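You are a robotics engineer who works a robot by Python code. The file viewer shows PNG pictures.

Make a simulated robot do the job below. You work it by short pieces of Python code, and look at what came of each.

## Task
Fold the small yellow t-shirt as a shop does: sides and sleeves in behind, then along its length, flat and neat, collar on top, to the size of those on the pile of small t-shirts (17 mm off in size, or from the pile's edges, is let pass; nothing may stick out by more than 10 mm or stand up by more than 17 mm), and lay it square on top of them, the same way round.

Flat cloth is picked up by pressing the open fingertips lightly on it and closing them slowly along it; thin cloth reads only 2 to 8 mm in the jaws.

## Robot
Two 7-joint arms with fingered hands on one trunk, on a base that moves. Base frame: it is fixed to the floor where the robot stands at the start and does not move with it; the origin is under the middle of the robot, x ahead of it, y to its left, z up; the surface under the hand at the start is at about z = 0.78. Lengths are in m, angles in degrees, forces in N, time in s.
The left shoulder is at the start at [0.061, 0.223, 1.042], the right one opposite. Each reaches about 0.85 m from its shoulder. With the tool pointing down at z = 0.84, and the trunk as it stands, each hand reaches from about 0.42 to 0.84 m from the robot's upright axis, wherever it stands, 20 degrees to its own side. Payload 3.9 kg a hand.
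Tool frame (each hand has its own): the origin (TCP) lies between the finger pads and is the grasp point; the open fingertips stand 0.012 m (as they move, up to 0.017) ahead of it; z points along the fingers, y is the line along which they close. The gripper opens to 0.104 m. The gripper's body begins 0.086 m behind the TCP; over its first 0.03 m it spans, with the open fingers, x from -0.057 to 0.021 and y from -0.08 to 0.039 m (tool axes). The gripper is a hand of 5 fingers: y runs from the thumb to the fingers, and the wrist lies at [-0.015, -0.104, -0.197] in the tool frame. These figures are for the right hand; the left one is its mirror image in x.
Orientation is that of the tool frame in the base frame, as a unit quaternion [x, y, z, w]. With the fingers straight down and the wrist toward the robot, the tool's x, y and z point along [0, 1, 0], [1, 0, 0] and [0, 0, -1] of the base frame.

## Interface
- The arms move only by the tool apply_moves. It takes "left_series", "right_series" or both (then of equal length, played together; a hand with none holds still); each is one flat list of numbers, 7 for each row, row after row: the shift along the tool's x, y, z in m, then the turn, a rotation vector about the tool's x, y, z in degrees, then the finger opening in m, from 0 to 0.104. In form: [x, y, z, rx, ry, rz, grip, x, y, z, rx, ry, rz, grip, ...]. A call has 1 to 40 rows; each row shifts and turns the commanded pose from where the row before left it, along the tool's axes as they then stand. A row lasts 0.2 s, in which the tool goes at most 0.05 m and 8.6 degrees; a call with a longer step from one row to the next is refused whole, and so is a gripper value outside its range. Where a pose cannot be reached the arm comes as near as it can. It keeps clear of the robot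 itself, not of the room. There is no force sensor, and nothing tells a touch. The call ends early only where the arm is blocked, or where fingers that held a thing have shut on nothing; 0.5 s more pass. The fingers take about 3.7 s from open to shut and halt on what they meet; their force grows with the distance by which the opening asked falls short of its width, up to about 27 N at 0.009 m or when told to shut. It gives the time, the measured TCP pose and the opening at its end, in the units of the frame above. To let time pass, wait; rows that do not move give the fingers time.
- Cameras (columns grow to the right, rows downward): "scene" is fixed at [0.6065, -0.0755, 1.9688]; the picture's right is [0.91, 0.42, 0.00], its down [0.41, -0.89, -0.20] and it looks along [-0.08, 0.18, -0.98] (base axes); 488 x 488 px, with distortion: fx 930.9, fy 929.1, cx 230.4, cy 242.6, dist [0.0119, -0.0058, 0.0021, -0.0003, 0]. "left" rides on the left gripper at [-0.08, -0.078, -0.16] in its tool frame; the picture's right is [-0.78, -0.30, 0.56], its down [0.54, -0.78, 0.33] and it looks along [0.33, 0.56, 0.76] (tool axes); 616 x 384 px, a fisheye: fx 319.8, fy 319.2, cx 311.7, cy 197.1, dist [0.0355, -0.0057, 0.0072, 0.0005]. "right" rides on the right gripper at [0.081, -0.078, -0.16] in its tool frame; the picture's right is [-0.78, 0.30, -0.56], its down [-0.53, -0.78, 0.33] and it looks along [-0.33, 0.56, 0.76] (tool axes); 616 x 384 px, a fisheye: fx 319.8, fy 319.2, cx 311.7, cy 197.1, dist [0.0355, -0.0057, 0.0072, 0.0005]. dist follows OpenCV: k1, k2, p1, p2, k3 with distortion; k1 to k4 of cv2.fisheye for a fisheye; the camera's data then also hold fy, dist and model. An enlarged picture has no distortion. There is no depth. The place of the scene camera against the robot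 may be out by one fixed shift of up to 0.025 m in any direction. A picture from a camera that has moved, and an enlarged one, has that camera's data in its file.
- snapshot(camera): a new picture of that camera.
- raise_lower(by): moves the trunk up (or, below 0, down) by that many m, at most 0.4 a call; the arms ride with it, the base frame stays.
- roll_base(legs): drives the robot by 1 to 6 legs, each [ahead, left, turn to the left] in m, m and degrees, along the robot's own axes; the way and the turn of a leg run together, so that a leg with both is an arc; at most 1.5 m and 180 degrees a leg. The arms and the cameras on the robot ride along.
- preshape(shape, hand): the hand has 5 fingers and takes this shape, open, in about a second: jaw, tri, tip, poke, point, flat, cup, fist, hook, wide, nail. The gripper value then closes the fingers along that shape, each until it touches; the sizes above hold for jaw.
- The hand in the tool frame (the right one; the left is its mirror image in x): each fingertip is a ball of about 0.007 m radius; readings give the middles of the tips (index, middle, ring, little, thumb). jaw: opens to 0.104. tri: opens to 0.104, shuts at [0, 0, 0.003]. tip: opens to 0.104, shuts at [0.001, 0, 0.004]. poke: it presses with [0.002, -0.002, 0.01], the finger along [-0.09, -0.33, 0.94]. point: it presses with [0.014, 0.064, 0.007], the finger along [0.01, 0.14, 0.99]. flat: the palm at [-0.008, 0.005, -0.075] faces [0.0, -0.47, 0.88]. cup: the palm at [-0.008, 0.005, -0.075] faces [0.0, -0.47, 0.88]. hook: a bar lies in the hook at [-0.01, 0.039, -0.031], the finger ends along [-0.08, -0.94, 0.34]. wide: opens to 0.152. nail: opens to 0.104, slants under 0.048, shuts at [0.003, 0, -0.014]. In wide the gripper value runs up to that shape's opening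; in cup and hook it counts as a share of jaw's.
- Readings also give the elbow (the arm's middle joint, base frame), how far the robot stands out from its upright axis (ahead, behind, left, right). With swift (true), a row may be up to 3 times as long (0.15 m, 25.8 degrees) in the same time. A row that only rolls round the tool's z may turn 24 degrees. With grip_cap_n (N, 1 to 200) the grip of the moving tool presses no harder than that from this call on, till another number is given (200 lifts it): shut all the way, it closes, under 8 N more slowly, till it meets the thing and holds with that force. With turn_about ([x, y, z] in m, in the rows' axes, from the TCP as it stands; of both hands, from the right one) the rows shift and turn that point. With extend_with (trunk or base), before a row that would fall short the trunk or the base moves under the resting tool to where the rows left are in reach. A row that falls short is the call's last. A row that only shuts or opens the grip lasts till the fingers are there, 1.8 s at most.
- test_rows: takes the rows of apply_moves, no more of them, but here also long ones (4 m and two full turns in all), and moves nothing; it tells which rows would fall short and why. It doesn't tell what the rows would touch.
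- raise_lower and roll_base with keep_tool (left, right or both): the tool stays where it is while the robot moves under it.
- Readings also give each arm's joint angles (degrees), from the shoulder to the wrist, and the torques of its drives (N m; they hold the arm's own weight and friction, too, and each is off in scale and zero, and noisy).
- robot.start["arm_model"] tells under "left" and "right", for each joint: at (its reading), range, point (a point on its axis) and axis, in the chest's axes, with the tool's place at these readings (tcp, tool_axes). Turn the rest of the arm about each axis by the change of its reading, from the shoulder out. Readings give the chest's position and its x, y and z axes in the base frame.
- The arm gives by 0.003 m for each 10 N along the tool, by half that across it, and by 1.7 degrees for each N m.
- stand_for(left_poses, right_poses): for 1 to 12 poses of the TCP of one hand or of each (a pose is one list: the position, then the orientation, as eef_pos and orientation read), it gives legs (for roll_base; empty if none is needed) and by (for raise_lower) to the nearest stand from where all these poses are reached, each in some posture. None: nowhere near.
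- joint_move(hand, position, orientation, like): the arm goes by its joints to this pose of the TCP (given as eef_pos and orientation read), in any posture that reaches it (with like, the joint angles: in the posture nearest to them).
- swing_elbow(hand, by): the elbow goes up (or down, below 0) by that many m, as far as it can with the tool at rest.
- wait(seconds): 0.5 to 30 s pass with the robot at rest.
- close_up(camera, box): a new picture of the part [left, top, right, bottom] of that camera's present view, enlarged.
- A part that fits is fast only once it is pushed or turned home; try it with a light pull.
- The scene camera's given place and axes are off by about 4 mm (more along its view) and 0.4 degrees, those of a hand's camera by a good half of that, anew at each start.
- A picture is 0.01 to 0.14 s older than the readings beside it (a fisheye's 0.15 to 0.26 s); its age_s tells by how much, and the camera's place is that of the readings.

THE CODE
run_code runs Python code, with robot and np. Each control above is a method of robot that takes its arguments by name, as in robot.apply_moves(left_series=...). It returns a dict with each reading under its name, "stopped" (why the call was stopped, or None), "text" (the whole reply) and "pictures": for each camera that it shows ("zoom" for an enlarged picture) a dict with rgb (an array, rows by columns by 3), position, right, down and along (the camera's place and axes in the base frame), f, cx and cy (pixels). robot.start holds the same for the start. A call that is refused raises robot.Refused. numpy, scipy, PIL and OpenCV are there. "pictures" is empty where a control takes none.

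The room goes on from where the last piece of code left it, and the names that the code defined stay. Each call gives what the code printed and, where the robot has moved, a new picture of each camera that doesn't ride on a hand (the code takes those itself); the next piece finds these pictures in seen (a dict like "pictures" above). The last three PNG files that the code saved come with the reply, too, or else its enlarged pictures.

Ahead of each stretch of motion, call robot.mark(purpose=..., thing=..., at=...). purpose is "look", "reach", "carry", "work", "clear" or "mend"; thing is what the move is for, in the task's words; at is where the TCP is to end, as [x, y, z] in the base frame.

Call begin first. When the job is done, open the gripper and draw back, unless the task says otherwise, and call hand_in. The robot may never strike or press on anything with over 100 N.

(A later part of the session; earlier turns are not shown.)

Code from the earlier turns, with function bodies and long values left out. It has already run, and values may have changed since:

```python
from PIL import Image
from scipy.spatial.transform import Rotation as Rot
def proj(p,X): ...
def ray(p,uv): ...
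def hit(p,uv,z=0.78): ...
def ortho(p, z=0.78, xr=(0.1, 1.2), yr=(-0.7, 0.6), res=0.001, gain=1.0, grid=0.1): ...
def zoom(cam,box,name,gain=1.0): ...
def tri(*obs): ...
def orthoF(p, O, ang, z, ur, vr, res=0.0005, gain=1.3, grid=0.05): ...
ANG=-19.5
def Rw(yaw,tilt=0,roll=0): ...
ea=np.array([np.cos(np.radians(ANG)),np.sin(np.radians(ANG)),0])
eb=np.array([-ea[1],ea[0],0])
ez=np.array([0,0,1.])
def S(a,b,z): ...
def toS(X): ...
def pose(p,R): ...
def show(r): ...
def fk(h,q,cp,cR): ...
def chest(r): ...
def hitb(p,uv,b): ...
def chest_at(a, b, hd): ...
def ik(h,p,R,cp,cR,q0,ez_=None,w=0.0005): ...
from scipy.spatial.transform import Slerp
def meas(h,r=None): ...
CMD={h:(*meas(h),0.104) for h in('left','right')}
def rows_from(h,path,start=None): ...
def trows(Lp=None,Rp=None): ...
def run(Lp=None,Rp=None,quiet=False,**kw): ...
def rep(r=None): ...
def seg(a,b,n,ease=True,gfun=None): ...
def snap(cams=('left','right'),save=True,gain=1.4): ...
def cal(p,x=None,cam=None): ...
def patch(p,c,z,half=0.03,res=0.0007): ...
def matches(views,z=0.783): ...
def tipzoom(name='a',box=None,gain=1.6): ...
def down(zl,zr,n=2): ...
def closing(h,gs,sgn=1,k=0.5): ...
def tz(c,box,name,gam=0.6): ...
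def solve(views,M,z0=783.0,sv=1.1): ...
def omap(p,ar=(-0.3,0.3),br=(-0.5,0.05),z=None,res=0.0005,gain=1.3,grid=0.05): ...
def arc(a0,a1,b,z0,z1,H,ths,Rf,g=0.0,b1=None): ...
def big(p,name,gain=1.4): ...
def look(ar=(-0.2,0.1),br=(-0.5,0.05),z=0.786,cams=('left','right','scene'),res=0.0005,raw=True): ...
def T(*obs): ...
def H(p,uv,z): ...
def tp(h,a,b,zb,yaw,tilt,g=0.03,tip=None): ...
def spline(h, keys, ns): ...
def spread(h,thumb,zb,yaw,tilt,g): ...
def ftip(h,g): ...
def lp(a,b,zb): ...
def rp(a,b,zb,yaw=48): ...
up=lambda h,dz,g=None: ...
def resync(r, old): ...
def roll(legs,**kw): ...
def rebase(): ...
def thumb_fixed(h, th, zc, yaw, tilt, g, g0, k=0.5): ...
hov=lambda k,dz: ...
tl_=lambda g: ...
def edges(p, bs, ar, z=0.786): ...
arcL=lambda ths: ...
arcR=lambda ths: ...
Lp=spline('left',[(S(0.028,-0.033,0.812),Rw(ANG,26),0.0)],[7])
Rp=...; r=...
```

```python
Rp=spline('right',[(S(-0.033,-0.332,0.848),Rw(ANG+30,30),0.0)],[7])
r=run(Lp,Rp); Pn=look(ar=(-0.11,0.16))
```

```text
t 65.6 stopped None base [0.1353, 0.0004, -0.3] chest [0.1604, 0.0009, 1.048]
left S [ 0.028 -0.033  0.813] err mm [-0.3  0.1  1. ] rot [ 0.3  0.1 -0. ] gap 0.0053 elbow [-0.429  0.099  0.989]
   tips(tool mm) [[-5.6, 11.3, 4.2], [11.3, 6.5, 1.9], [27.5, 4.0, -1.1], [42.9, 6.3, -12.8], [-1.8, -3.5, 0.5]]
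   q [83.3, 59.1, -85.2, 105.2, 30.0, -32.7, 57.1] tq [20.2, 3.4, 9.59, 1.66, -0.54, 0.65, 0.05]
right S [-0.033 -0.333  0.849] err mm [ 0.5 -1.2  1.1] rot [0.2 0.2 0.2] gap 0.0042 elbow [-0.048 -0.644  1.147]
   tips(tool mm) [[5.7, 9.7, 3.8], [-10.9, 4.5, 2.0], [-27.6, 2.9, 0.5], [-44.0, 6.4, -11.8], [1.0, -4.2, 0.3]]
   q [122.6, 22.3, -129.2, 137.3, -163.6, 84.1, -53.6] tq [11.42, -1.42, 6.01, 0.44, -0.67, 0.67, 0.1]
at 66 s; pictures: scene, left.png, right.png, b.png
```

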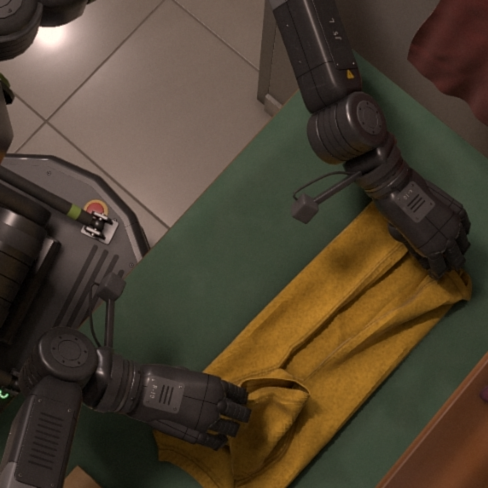

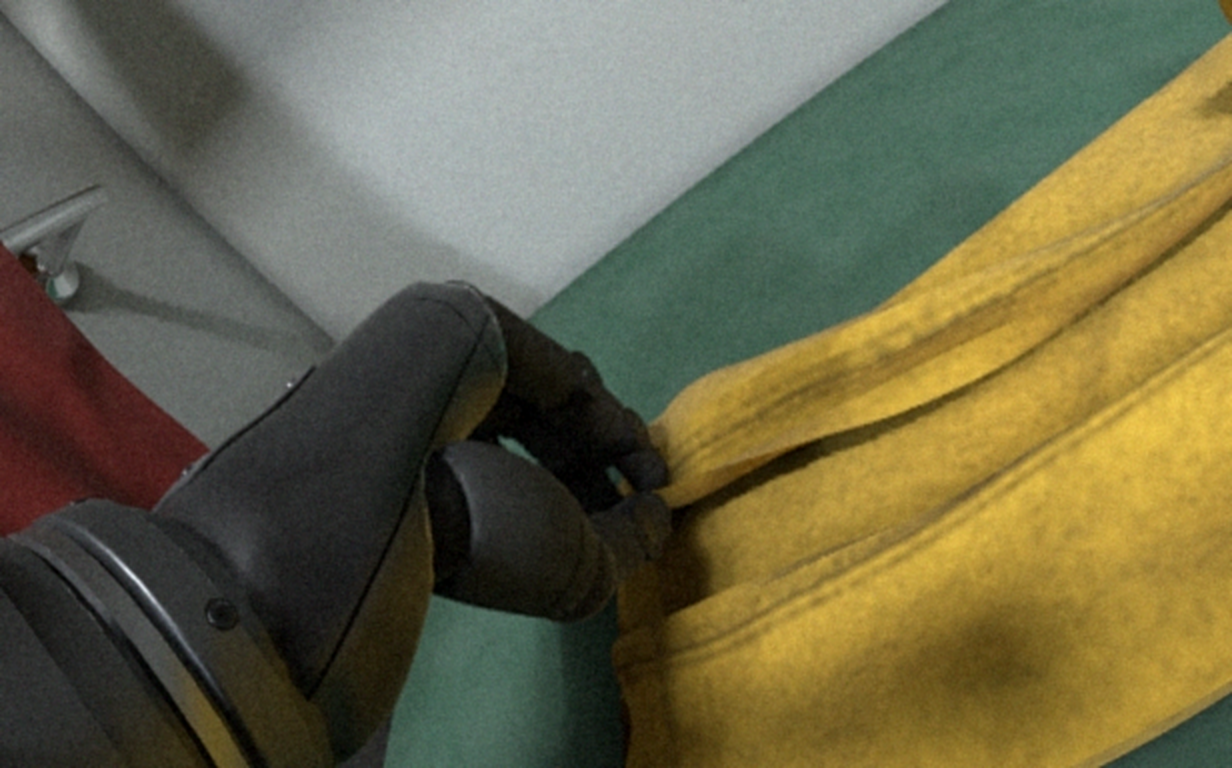

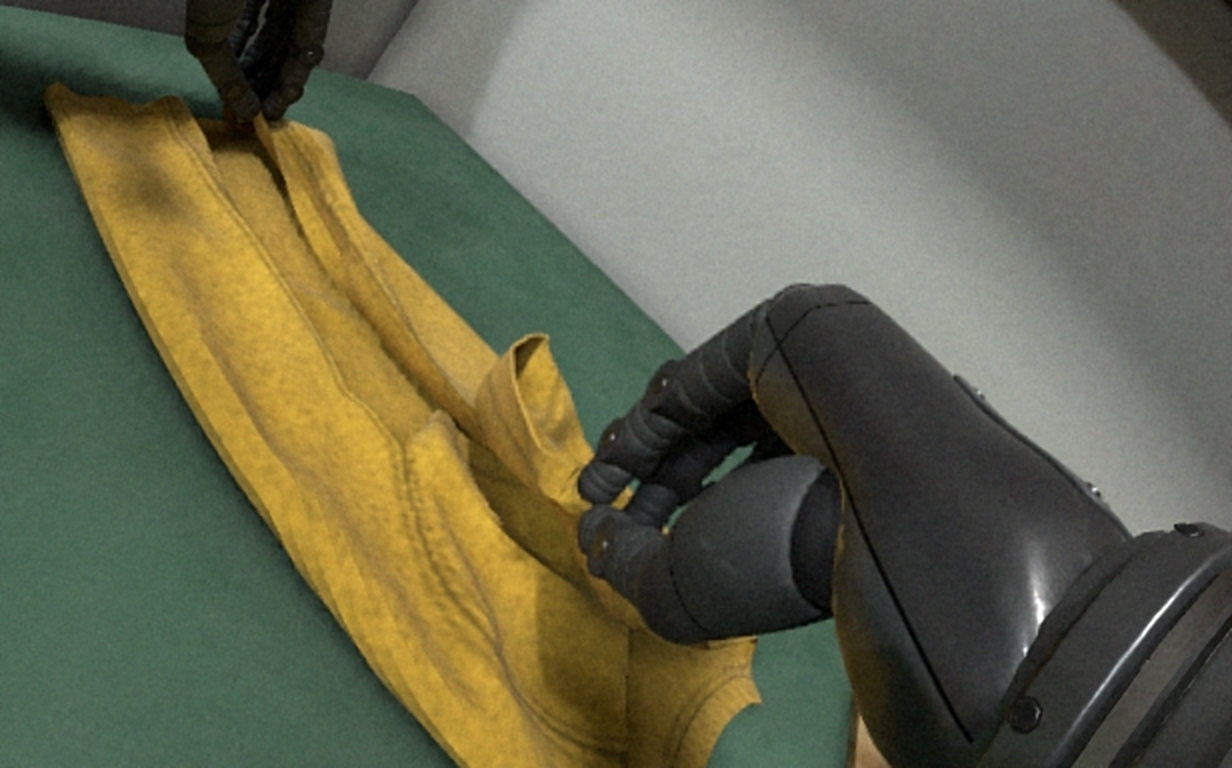

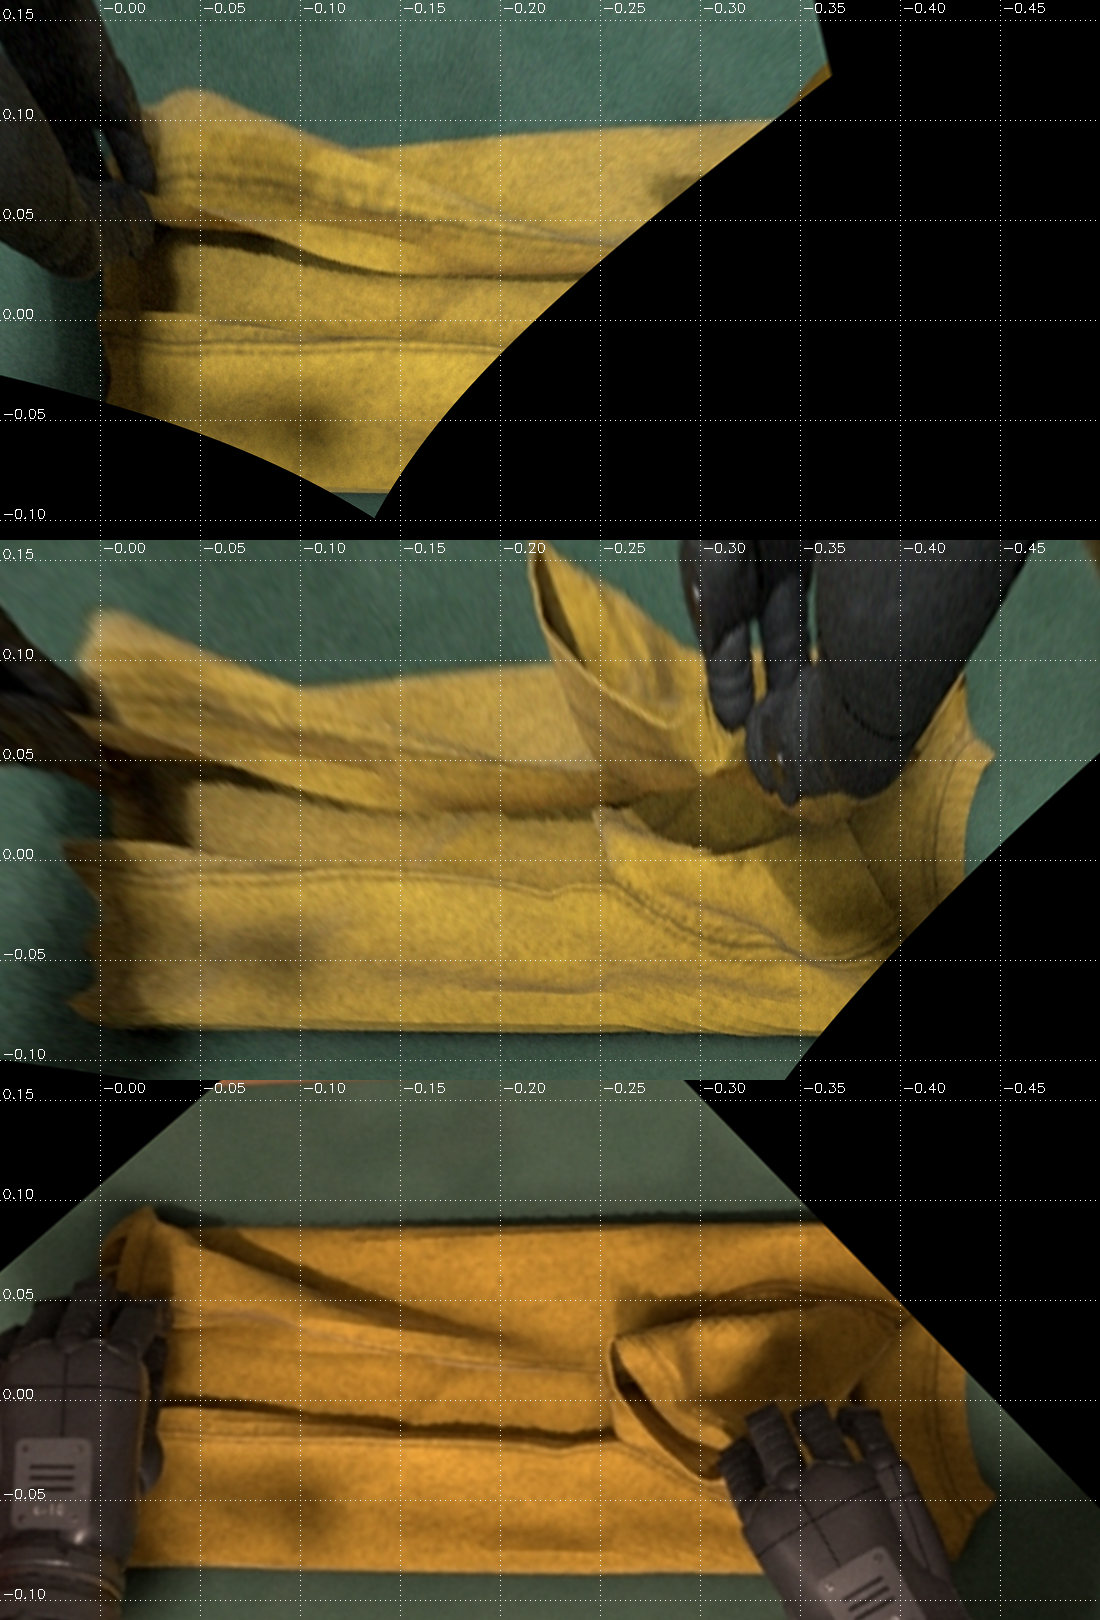

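```python
def sz(box,name):
    p=robot.close_up(camera='scene',box=box)['pictures']['zoom']; im=np.clip(p['rgb']*1.5,0,255).astype(np.uint8)
    if name: Image.fromarray(im).save(name+'.png')
    return p,im
ps1,i1=sz([340,230,488,378],None); ps2,i2=sz([200,340,340,480],None)
Image.fromarray(np.hstack([i1,i2])).save('a.png')
pr1,i1=tz('right',[80,30,220,170],None,0.8); pr2,i2=tz('right',[200,150,340,290],None,0.8)
Image.fromarray(np.hstack([i1,i2])).save('b.png')
pl1,i1=tz('left',[290,130,480,320],'c',0.8)
```

```text
at 66 s; pictures: a.png, b.png, c.png
```

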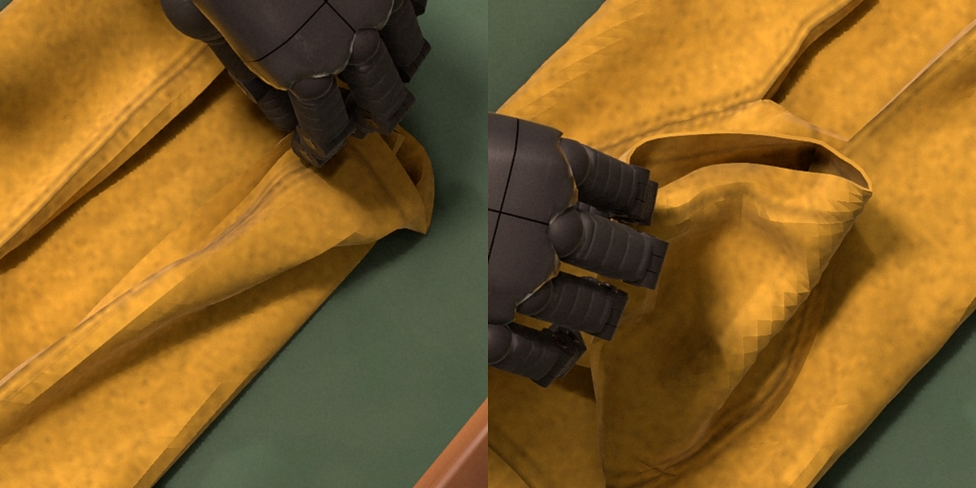

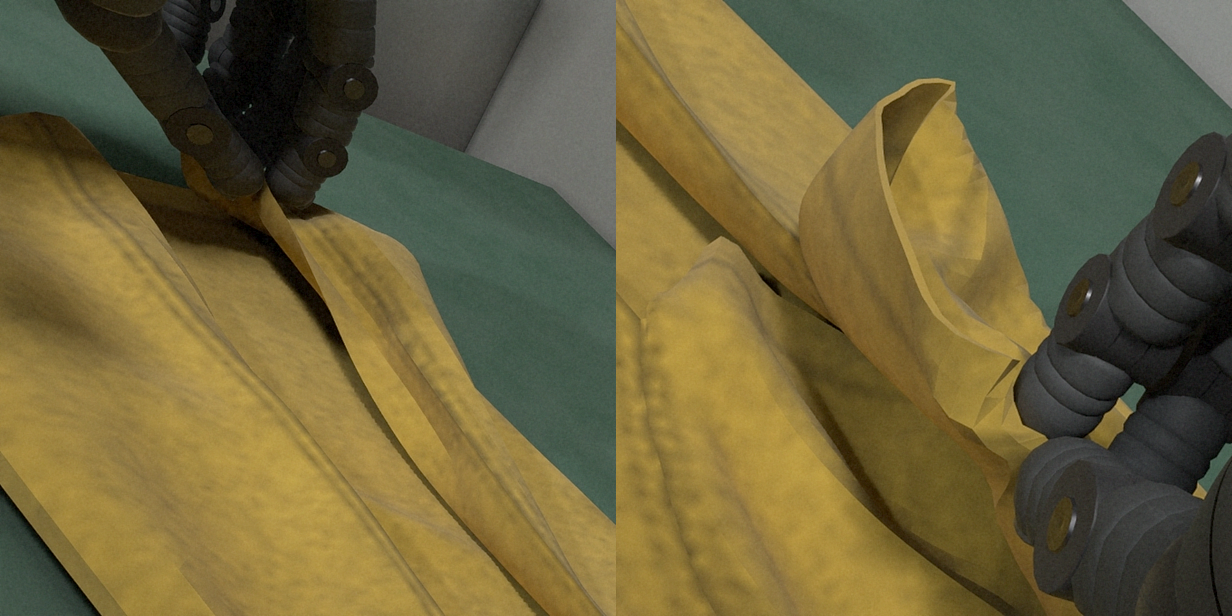

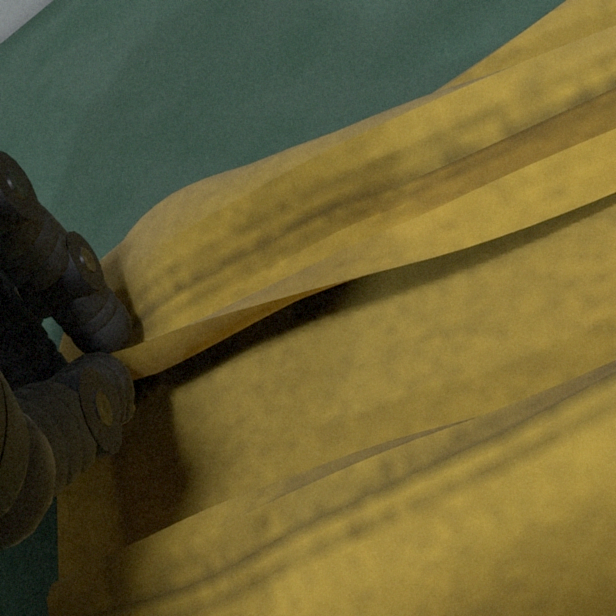

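```python
Lp=spline('left',[(S(0.053,-0.033,0.806),Rw(ANG,15),0.0)],[5])
Rp=spline('right',[(S(-0.041,-0.332,0.816),Rw(ANG+22,20),0.0)],[5])
r=run(Lp,Rp,quiet=True)
def release(h,n,da,dz,g1,Rend):
    p,R,_=CMD[h]; sl=Slerp([0,1],Rot.from_matrix([R,Rend])); out=[]
    for i in range(1,n+1):
        t=i/n; out.append((p+da*t+dz*t*t*ez,sl(t).as_matrix(),max(0.012,min(g1,0.006+0.0056*i))))
    return out
Lp=release('left',5,-0.011*ea,0.008,0.028,Rw(ANG,8)); Rp=release('right',5,-0.011*ea-0.003*eb,0.008,0.028,Rw(ANG+22,12))
Lp+=seg(Lp[-1],(S(0.03,-0.04,0.865),Rw(ANG,0),0.02),4); Rp+=seg(Rp[-1],(S(-0.055,-0.36,0.885),Rw(ANG+25,3),0.02),4)
robot.mark(purpose='clear',thing='far side of the yellow t-shirt',at=[float(v) for v in Rp[-1][0]])
r=run(Lp,Rp,grip_cap_n=200); Pn=look(ar=(-0.11,0.16))
```

```text
t 69.9 stopped None base [0.1353, 0.0004, -0.3] chest [0.1604, 0.0005, 1.0485]
left S [ 0.029 -0.04   0.866] err mm [-0.7 -0.2  1. ] rot [ 0.2 -0.   0. ] gap 0.0202 elbow [-0.362  0.077  1.065]
   tips(tool mm) [[-6.2, 16.9, 4.9], [11.2, 16.6, 4.4], [26.6, 17.9, 0.3], [42.8, 19.8, -12.2], [-0.3, -17.6, 2.8]]
   q [106.3, 47.5, -94.6, 90.9, 77.0, -56.5, 29.1] tq [22.81, -0.94, 9.25, -0.97, -0.37, 0.78, -0.04]
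right S [-0.054 -0.361  0.886] err mm [ 0.6 -0.7  1. ] rot [-0.   0.1 -0.2] gap 0.0202 elbow [-0.076 -0.693  1.198]
   tips(tool mm) [[6.3, 16.7, 4.5], [-12.1, 17.1, 3.6], [-27.0, 18.1, 0.4], [-43.2, 19.4, -11.5], [0.3, -18.5, 2.4]]
   q [134.0, 29.7, -116.5, 131.2, -115.7, 68.4, -77.1] tq [11.04, -2.19, 6.4, -1.42, -0.64, 0.19, 0.1]
at 70 s; pictures: scene, left.png, right.png, b.png
```

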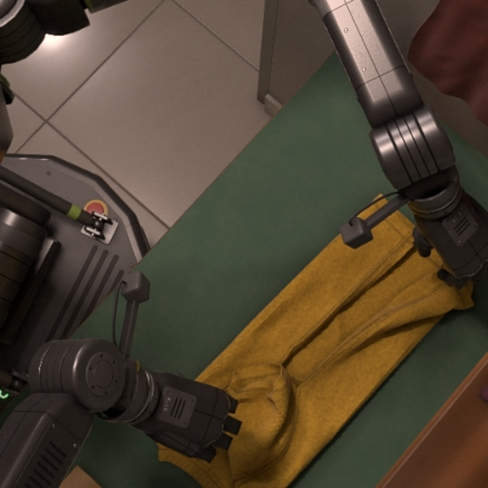

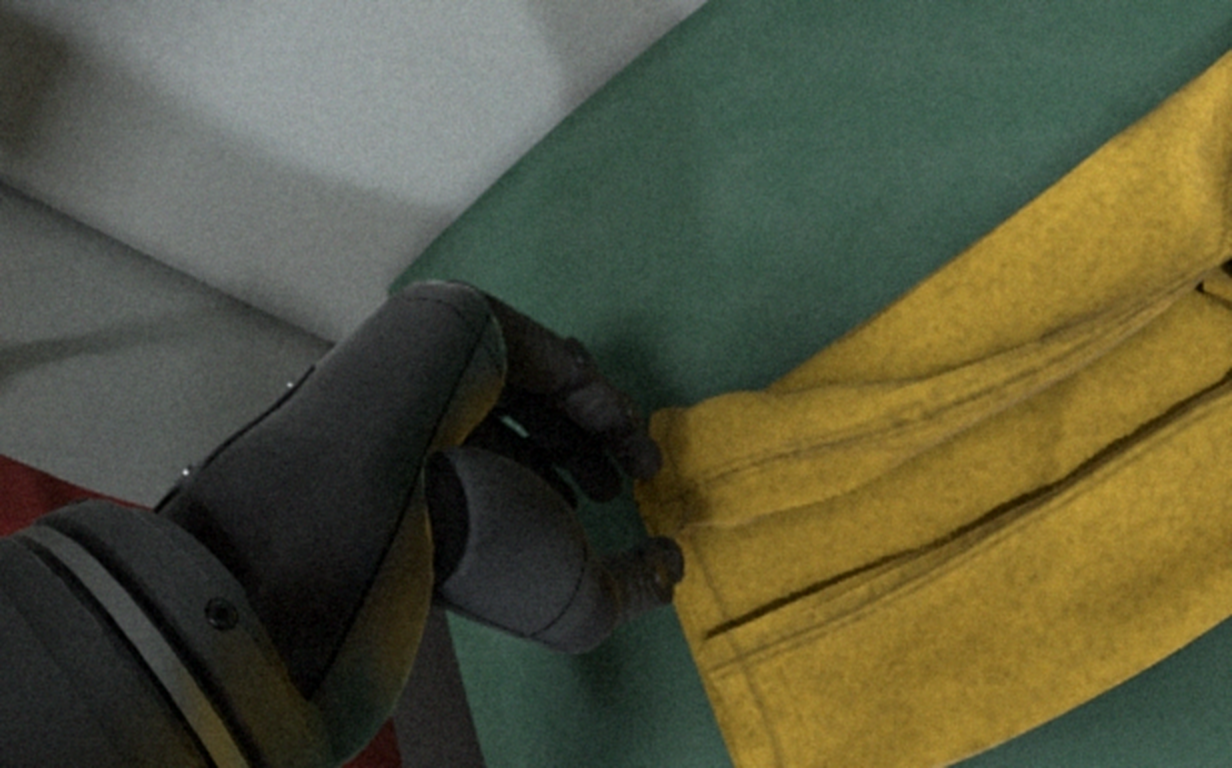

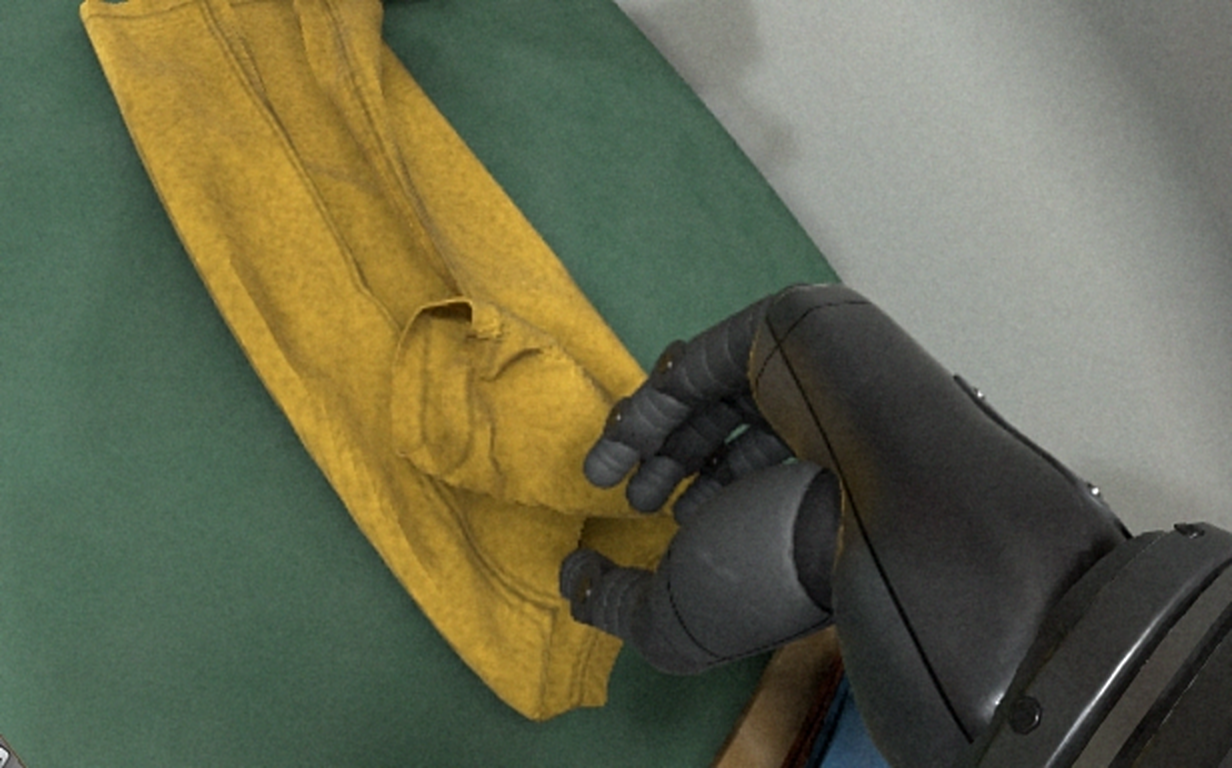

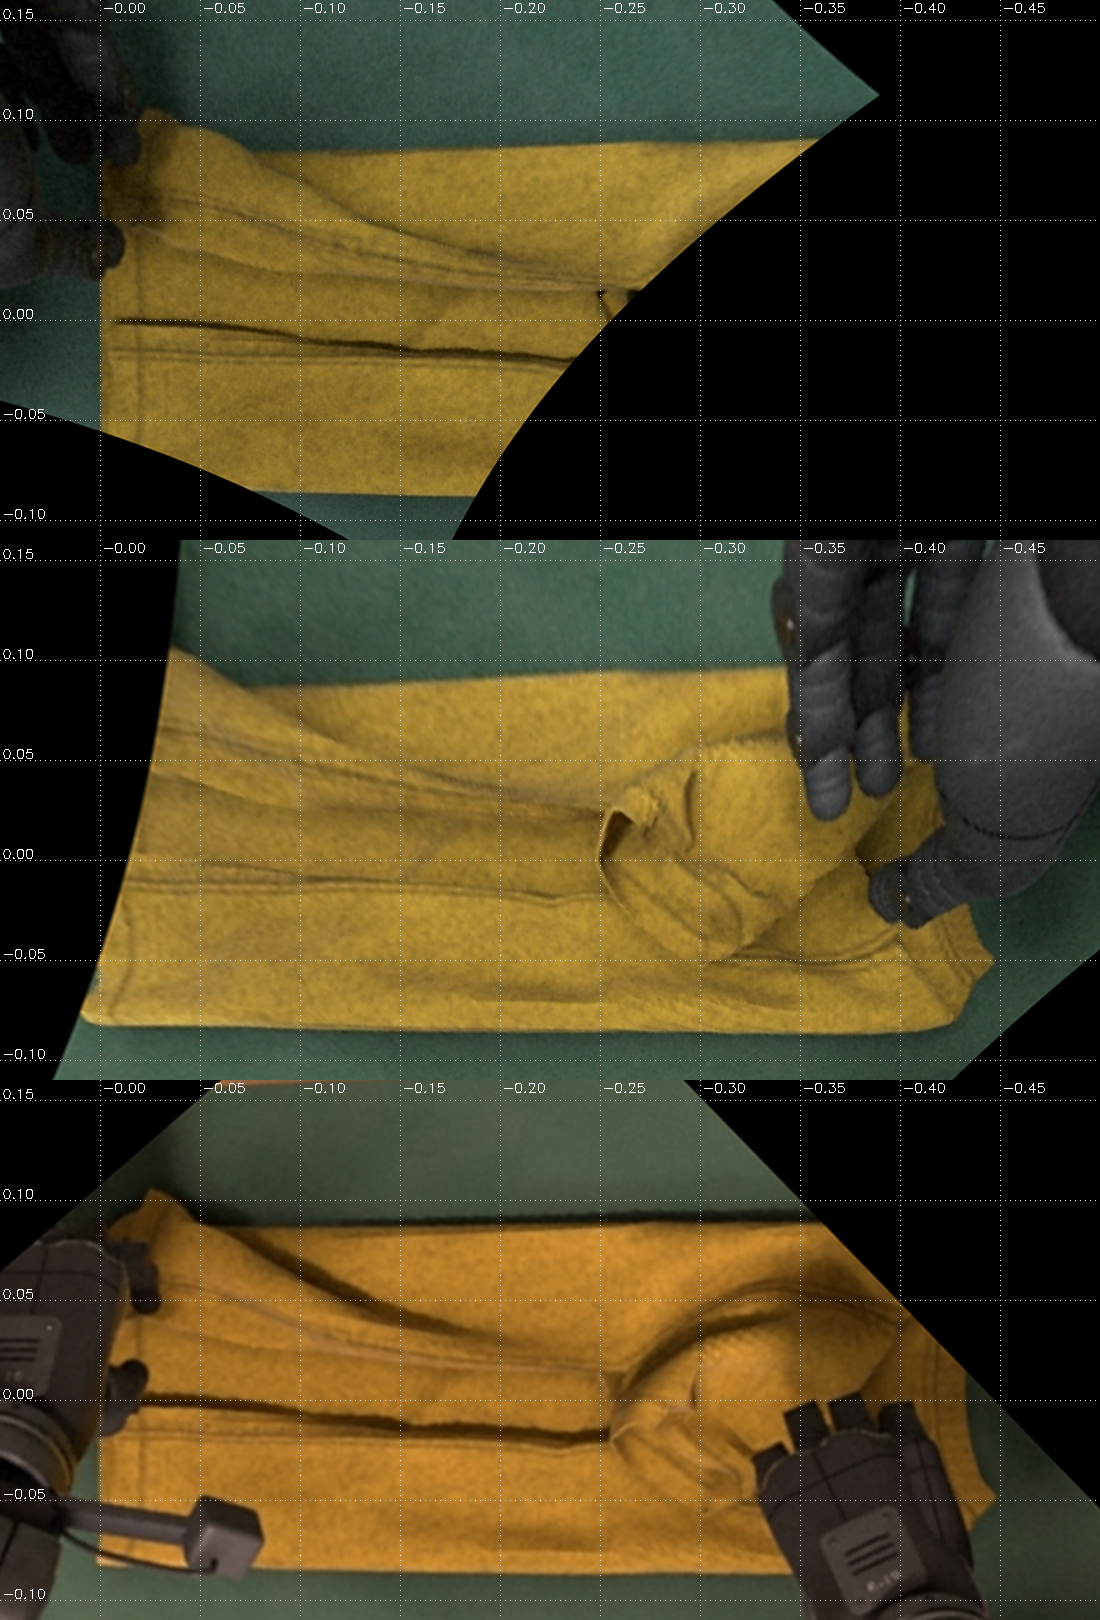

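```python
pr2,i2=tz('right',[180,130,340,290],'a',0.85)
ps2,i2=sz([200,350,320,470],'c')
pl1,i1=tz('left',[570,70,616,210],'d',0.85)
```

```text
at 70 s; pictures: a.png, c.png, d.png
```

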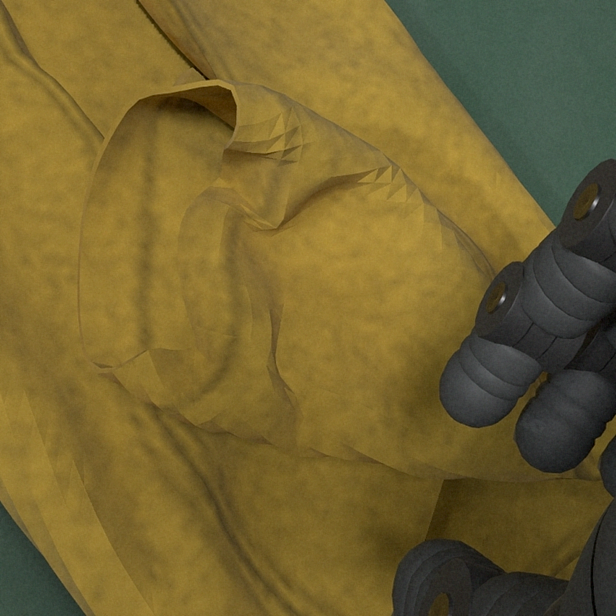

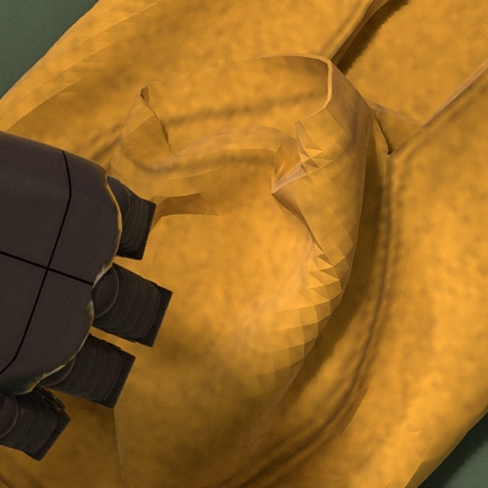

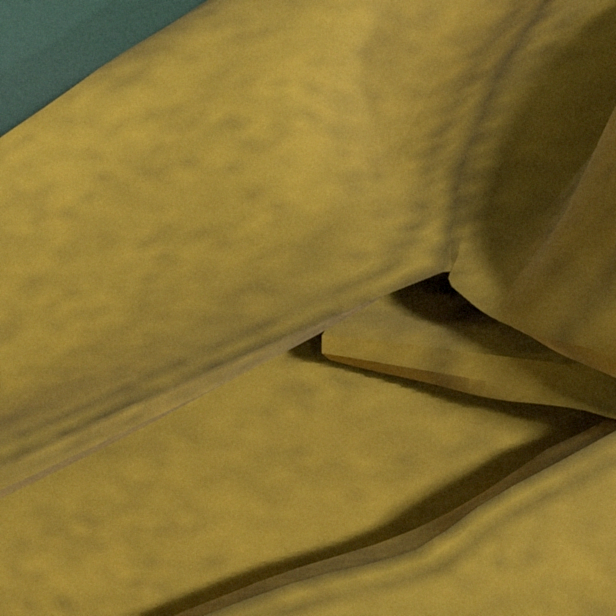

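```python
for n,a,b in[('corner',(330,60),(232,88)),('tip',(143,90),(100,367)),('kink',(272,191),(282,226)),('ridge',(322,265),(385,175)),('mouth end',(170,152),(152,350))]:
    print(n,T((ps2,a),(pr2,b)))
print('armpit',T((ps2,(390,153)),(pl1,(448,273))))
Image.fromarray(np.hstack([omap(q,(-0.1,0.1),(-0.44,-0.23),z=0.802,res=0.0003,grid=0.02) for q in (ps2,pr2)])).save('b.png')
```

```text
corner (array([-0.018, -0.266,  0.844]), [0.0068, 0.0068])
tip (array([-0.055, -0.303,  0.794]), [0.0003, 0.0003])
kink (array([-0.005, -0.299,  0.811]), [0.001, 0.001])
ridge (array([ 0.021, -0.304,  0.823]), [0.0, 0.0])
mouth end (array([-0.036, -0.308,  0.781]), [0.0023, 0.0023])
armpit (array([ 0.012, -0.264,  0.798]), [0.0015, 0.0015])
at 70 s; pictures: b.png
```

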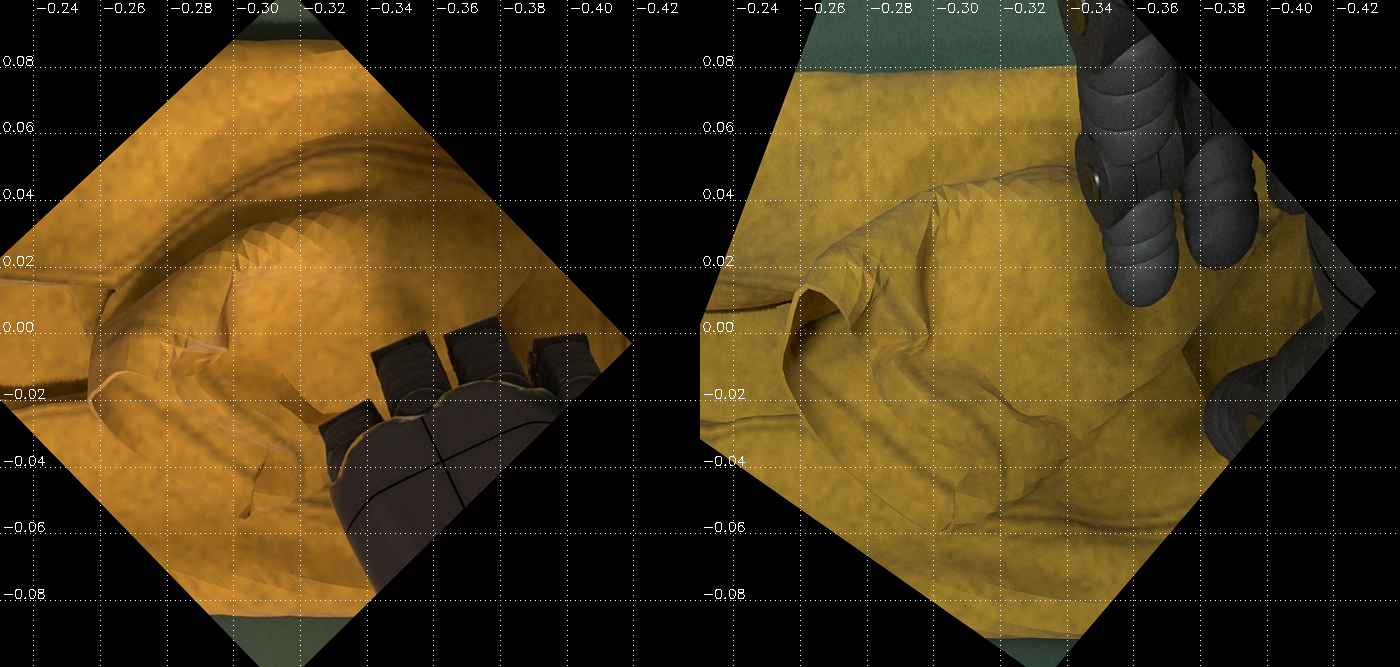

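```python
def ctr(h,a,b,zb,yaw,tilt=0,g=0.014): return tp(h,a,b,zb,yaw,tilt,g,tip=np.array([-0.002 if h=='right' else 0.002,0,0.004]))
robot.mark(purpose='work',thing='smooth the far flap of the yellow t-shirt flat at the hem',at=[float(v) for v in ctr('left',0.034,-0.038,0.7855,0)[0]])
Lp=spline('left',[ctr('left',0.064,-0.043,0.815,0),ctr('left',0.066,-0.043,0.7858,0),ctr('left',0.034,-0.038,0.785,0)],[4,3,6])
r=run(Lp); Pn=look(ar=(-0.11,0.16))
```

```text
t 73.0 stopped None base [0.1353, 0.0004, -0.3] chest [0.1608, 0.0005, 1.0474]
left S [ 0.034 -0.04   0.796] err mm [0.  0.4 0.9] rot [ 0.   0.  -0.1] gap 0.0132 elbow [-0.355  0.075  1.035]
   tips(tool mm) [[-6.2, 10.1, 3.1], [10.6, 10.9, 3.2], [27.4, 8.6, -0.2], [42.9, 11.3, -11.7], [-1.3, -5.9, -0.2]]
   q [99.5, 46.5, -96.9, 89.4, 70.8, -49.3, 31.6] tq [22.67, 0.02, 8.88, -1.04, -0.14, 0.46, -0.01]
right S [-0.054 -0.361  0.886] err mm [ 1.1 -1.3  1.1] rot [-0.2  0.1 -0.2] gap 0.0202 elbow [-0.076 -0.694  1.197]
   tips(tool mm) [[6.3, 16.7, 4.5], [-12.1, 17.1, 3.6], [-27.0, 18.1, 0.4], [-43.2, 19.4, -11.5], [0.3, -18.5, 2.4]]
   q [134.2, 29.9, -116.4, 131.3, -115.6, 68.5, -77.3] tq [11.04, -2.47, 6.61, -1.55, -0.61, 0.09, 0.01]
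at 73 s; pictures: scene, left.png, right.png, b.png
```

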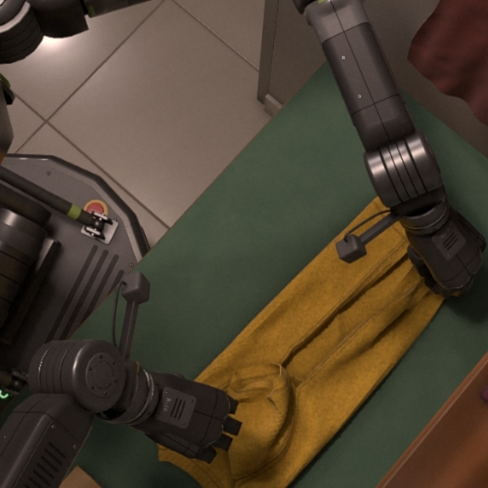

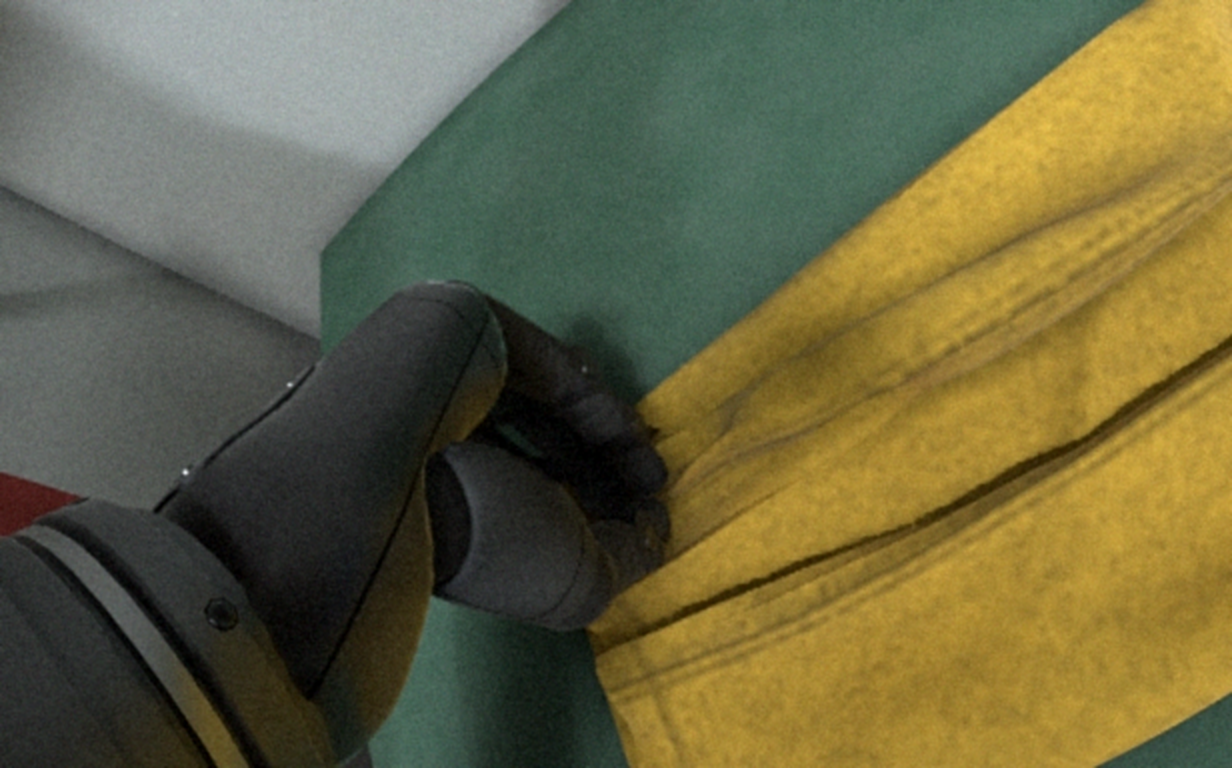

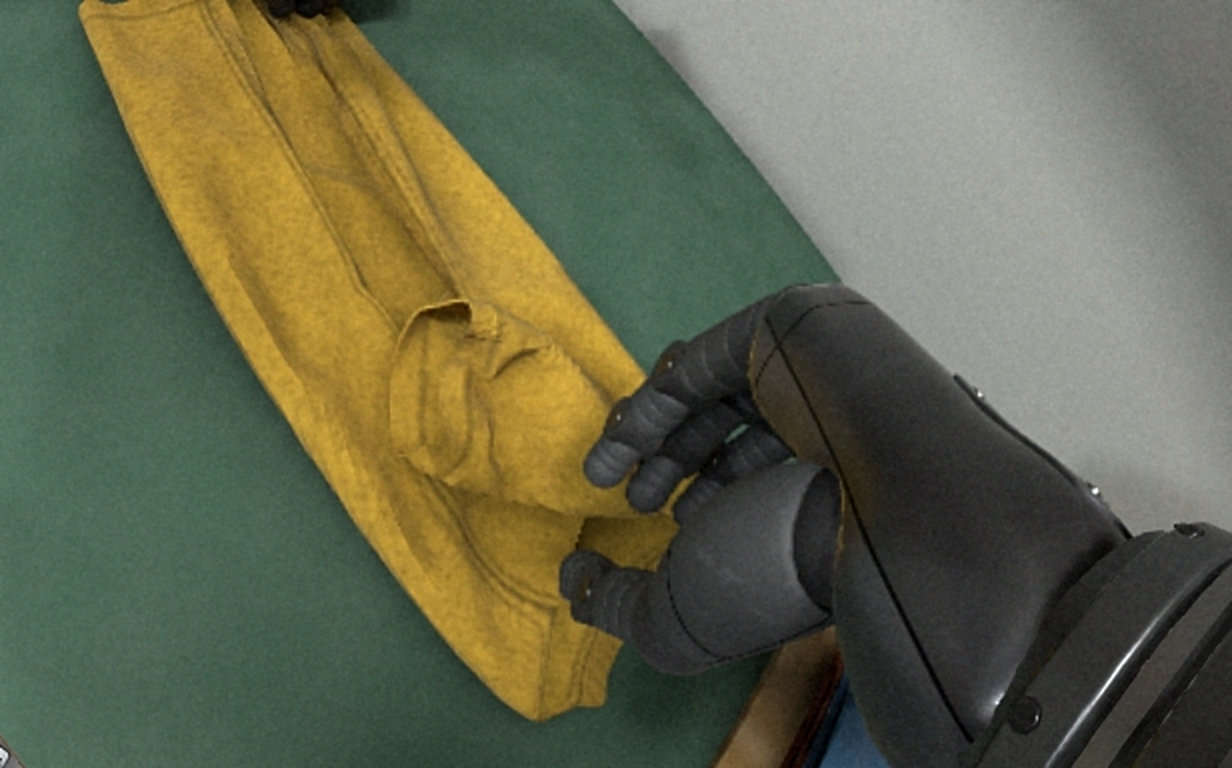

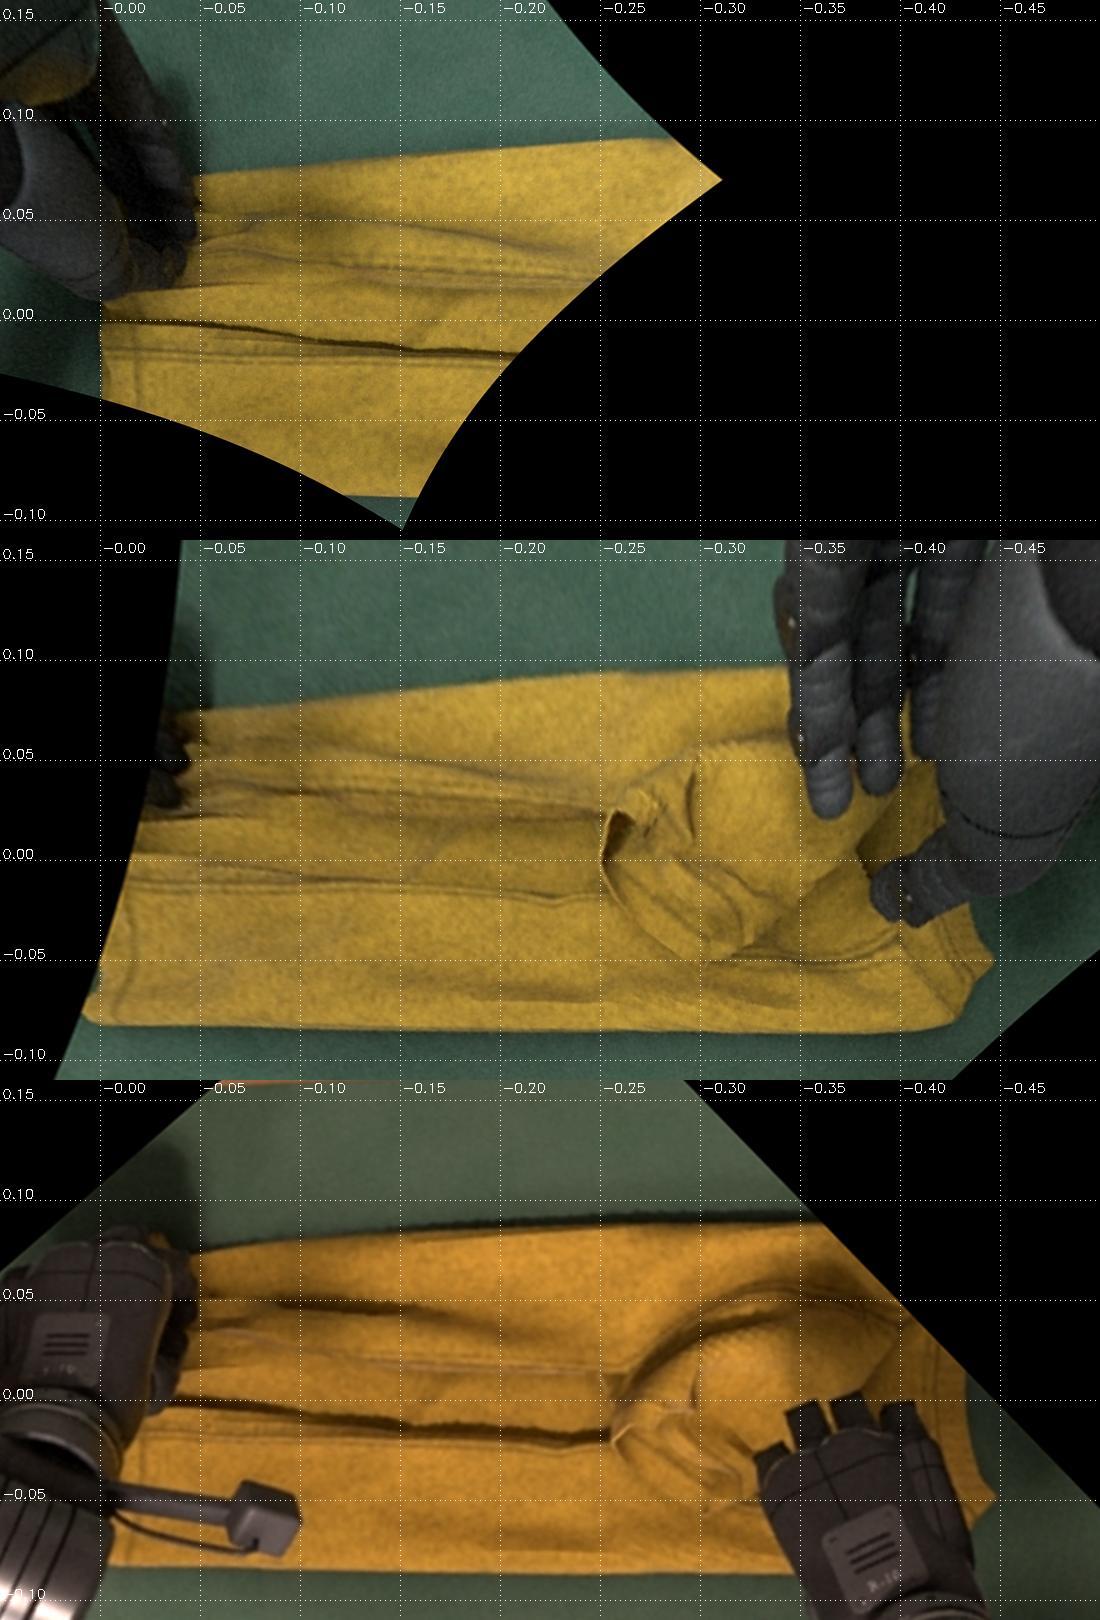

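```python
robot.mark(purpose='mend',thing='pleat in the far flap of the yellow t-shirt (spread it flat)',at=[float(v) for v in ctr('left',0.05,-0.066,0.786,0)[0]])
Lp=spline('left',[ctr('left',0.034,-0.04,0.80,0,0,0.018),ctr('left',0.044,-0.062,0.806,0,1,0.025),ctr('left',0.045,-0.066,0.7855,0,1.5,0.025)],[2,3,3])
r=run(Lp,quiet=True)
Lp=[ctr('left',0.045+0.15*(g-0.025),-0.066,0.7855,0,1.5,g) for g in (0.03,0.035,0.04,0.045,0.05,0.055,0.06,0.06)]
r=run(Lp); Pn=look(ar=(-0.11,0.16))
```

```text
t 78.2 stopped None base [0.1353, 0.0004, -0.3] chest [0.1607, 0.0003, 1.048]
left S [ 0.049 -0.067  0.796] err mm [-0.8  0.6  1.2] rot [ 0.3 -0.1 -0.1] gap 0.0585 elbow [-0.337  0.065  1.035]
   tips(tool mm) [[-6.1, 37.8, 4.1], [10.6, 37.0, 3.6], [28.3, 37.9, 0.6], [43.1, 40.5, -11.8], [-0.2, -35.8, 3.0]]
   q [99.3, 42.9, -97.1, 89.3, 67.3, -49.3, 36.7] tq [24.12, -0.15, 9.3, -0.18, -0.38, 0.77, 0.02]
right S [-0.054 -0.361  0.886] err mm [ 1.2 -1.5  1.1] rot [-0.2  0.1 -0. ] gap 0.0202 elbow [-0.076 -0.694  1.197]
   tips(tool mm) [[6.3, 16.7, 4.5], [-12.1, 17.1, 3.6], [-27.0, 18.1, 0.4], [-43.2, 19.4, -11.5], [0.3, -18.5, 2.4]]
   q [134.1, 29.8, -116.5, 131.3, -115.7, 68.5, -77.2] tq [11.18, -2.23, 6.68, -1.08, -0.63, 0.13, 0.1]
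at 78 s; pictures: scene, left.png, right.png, b.png
```

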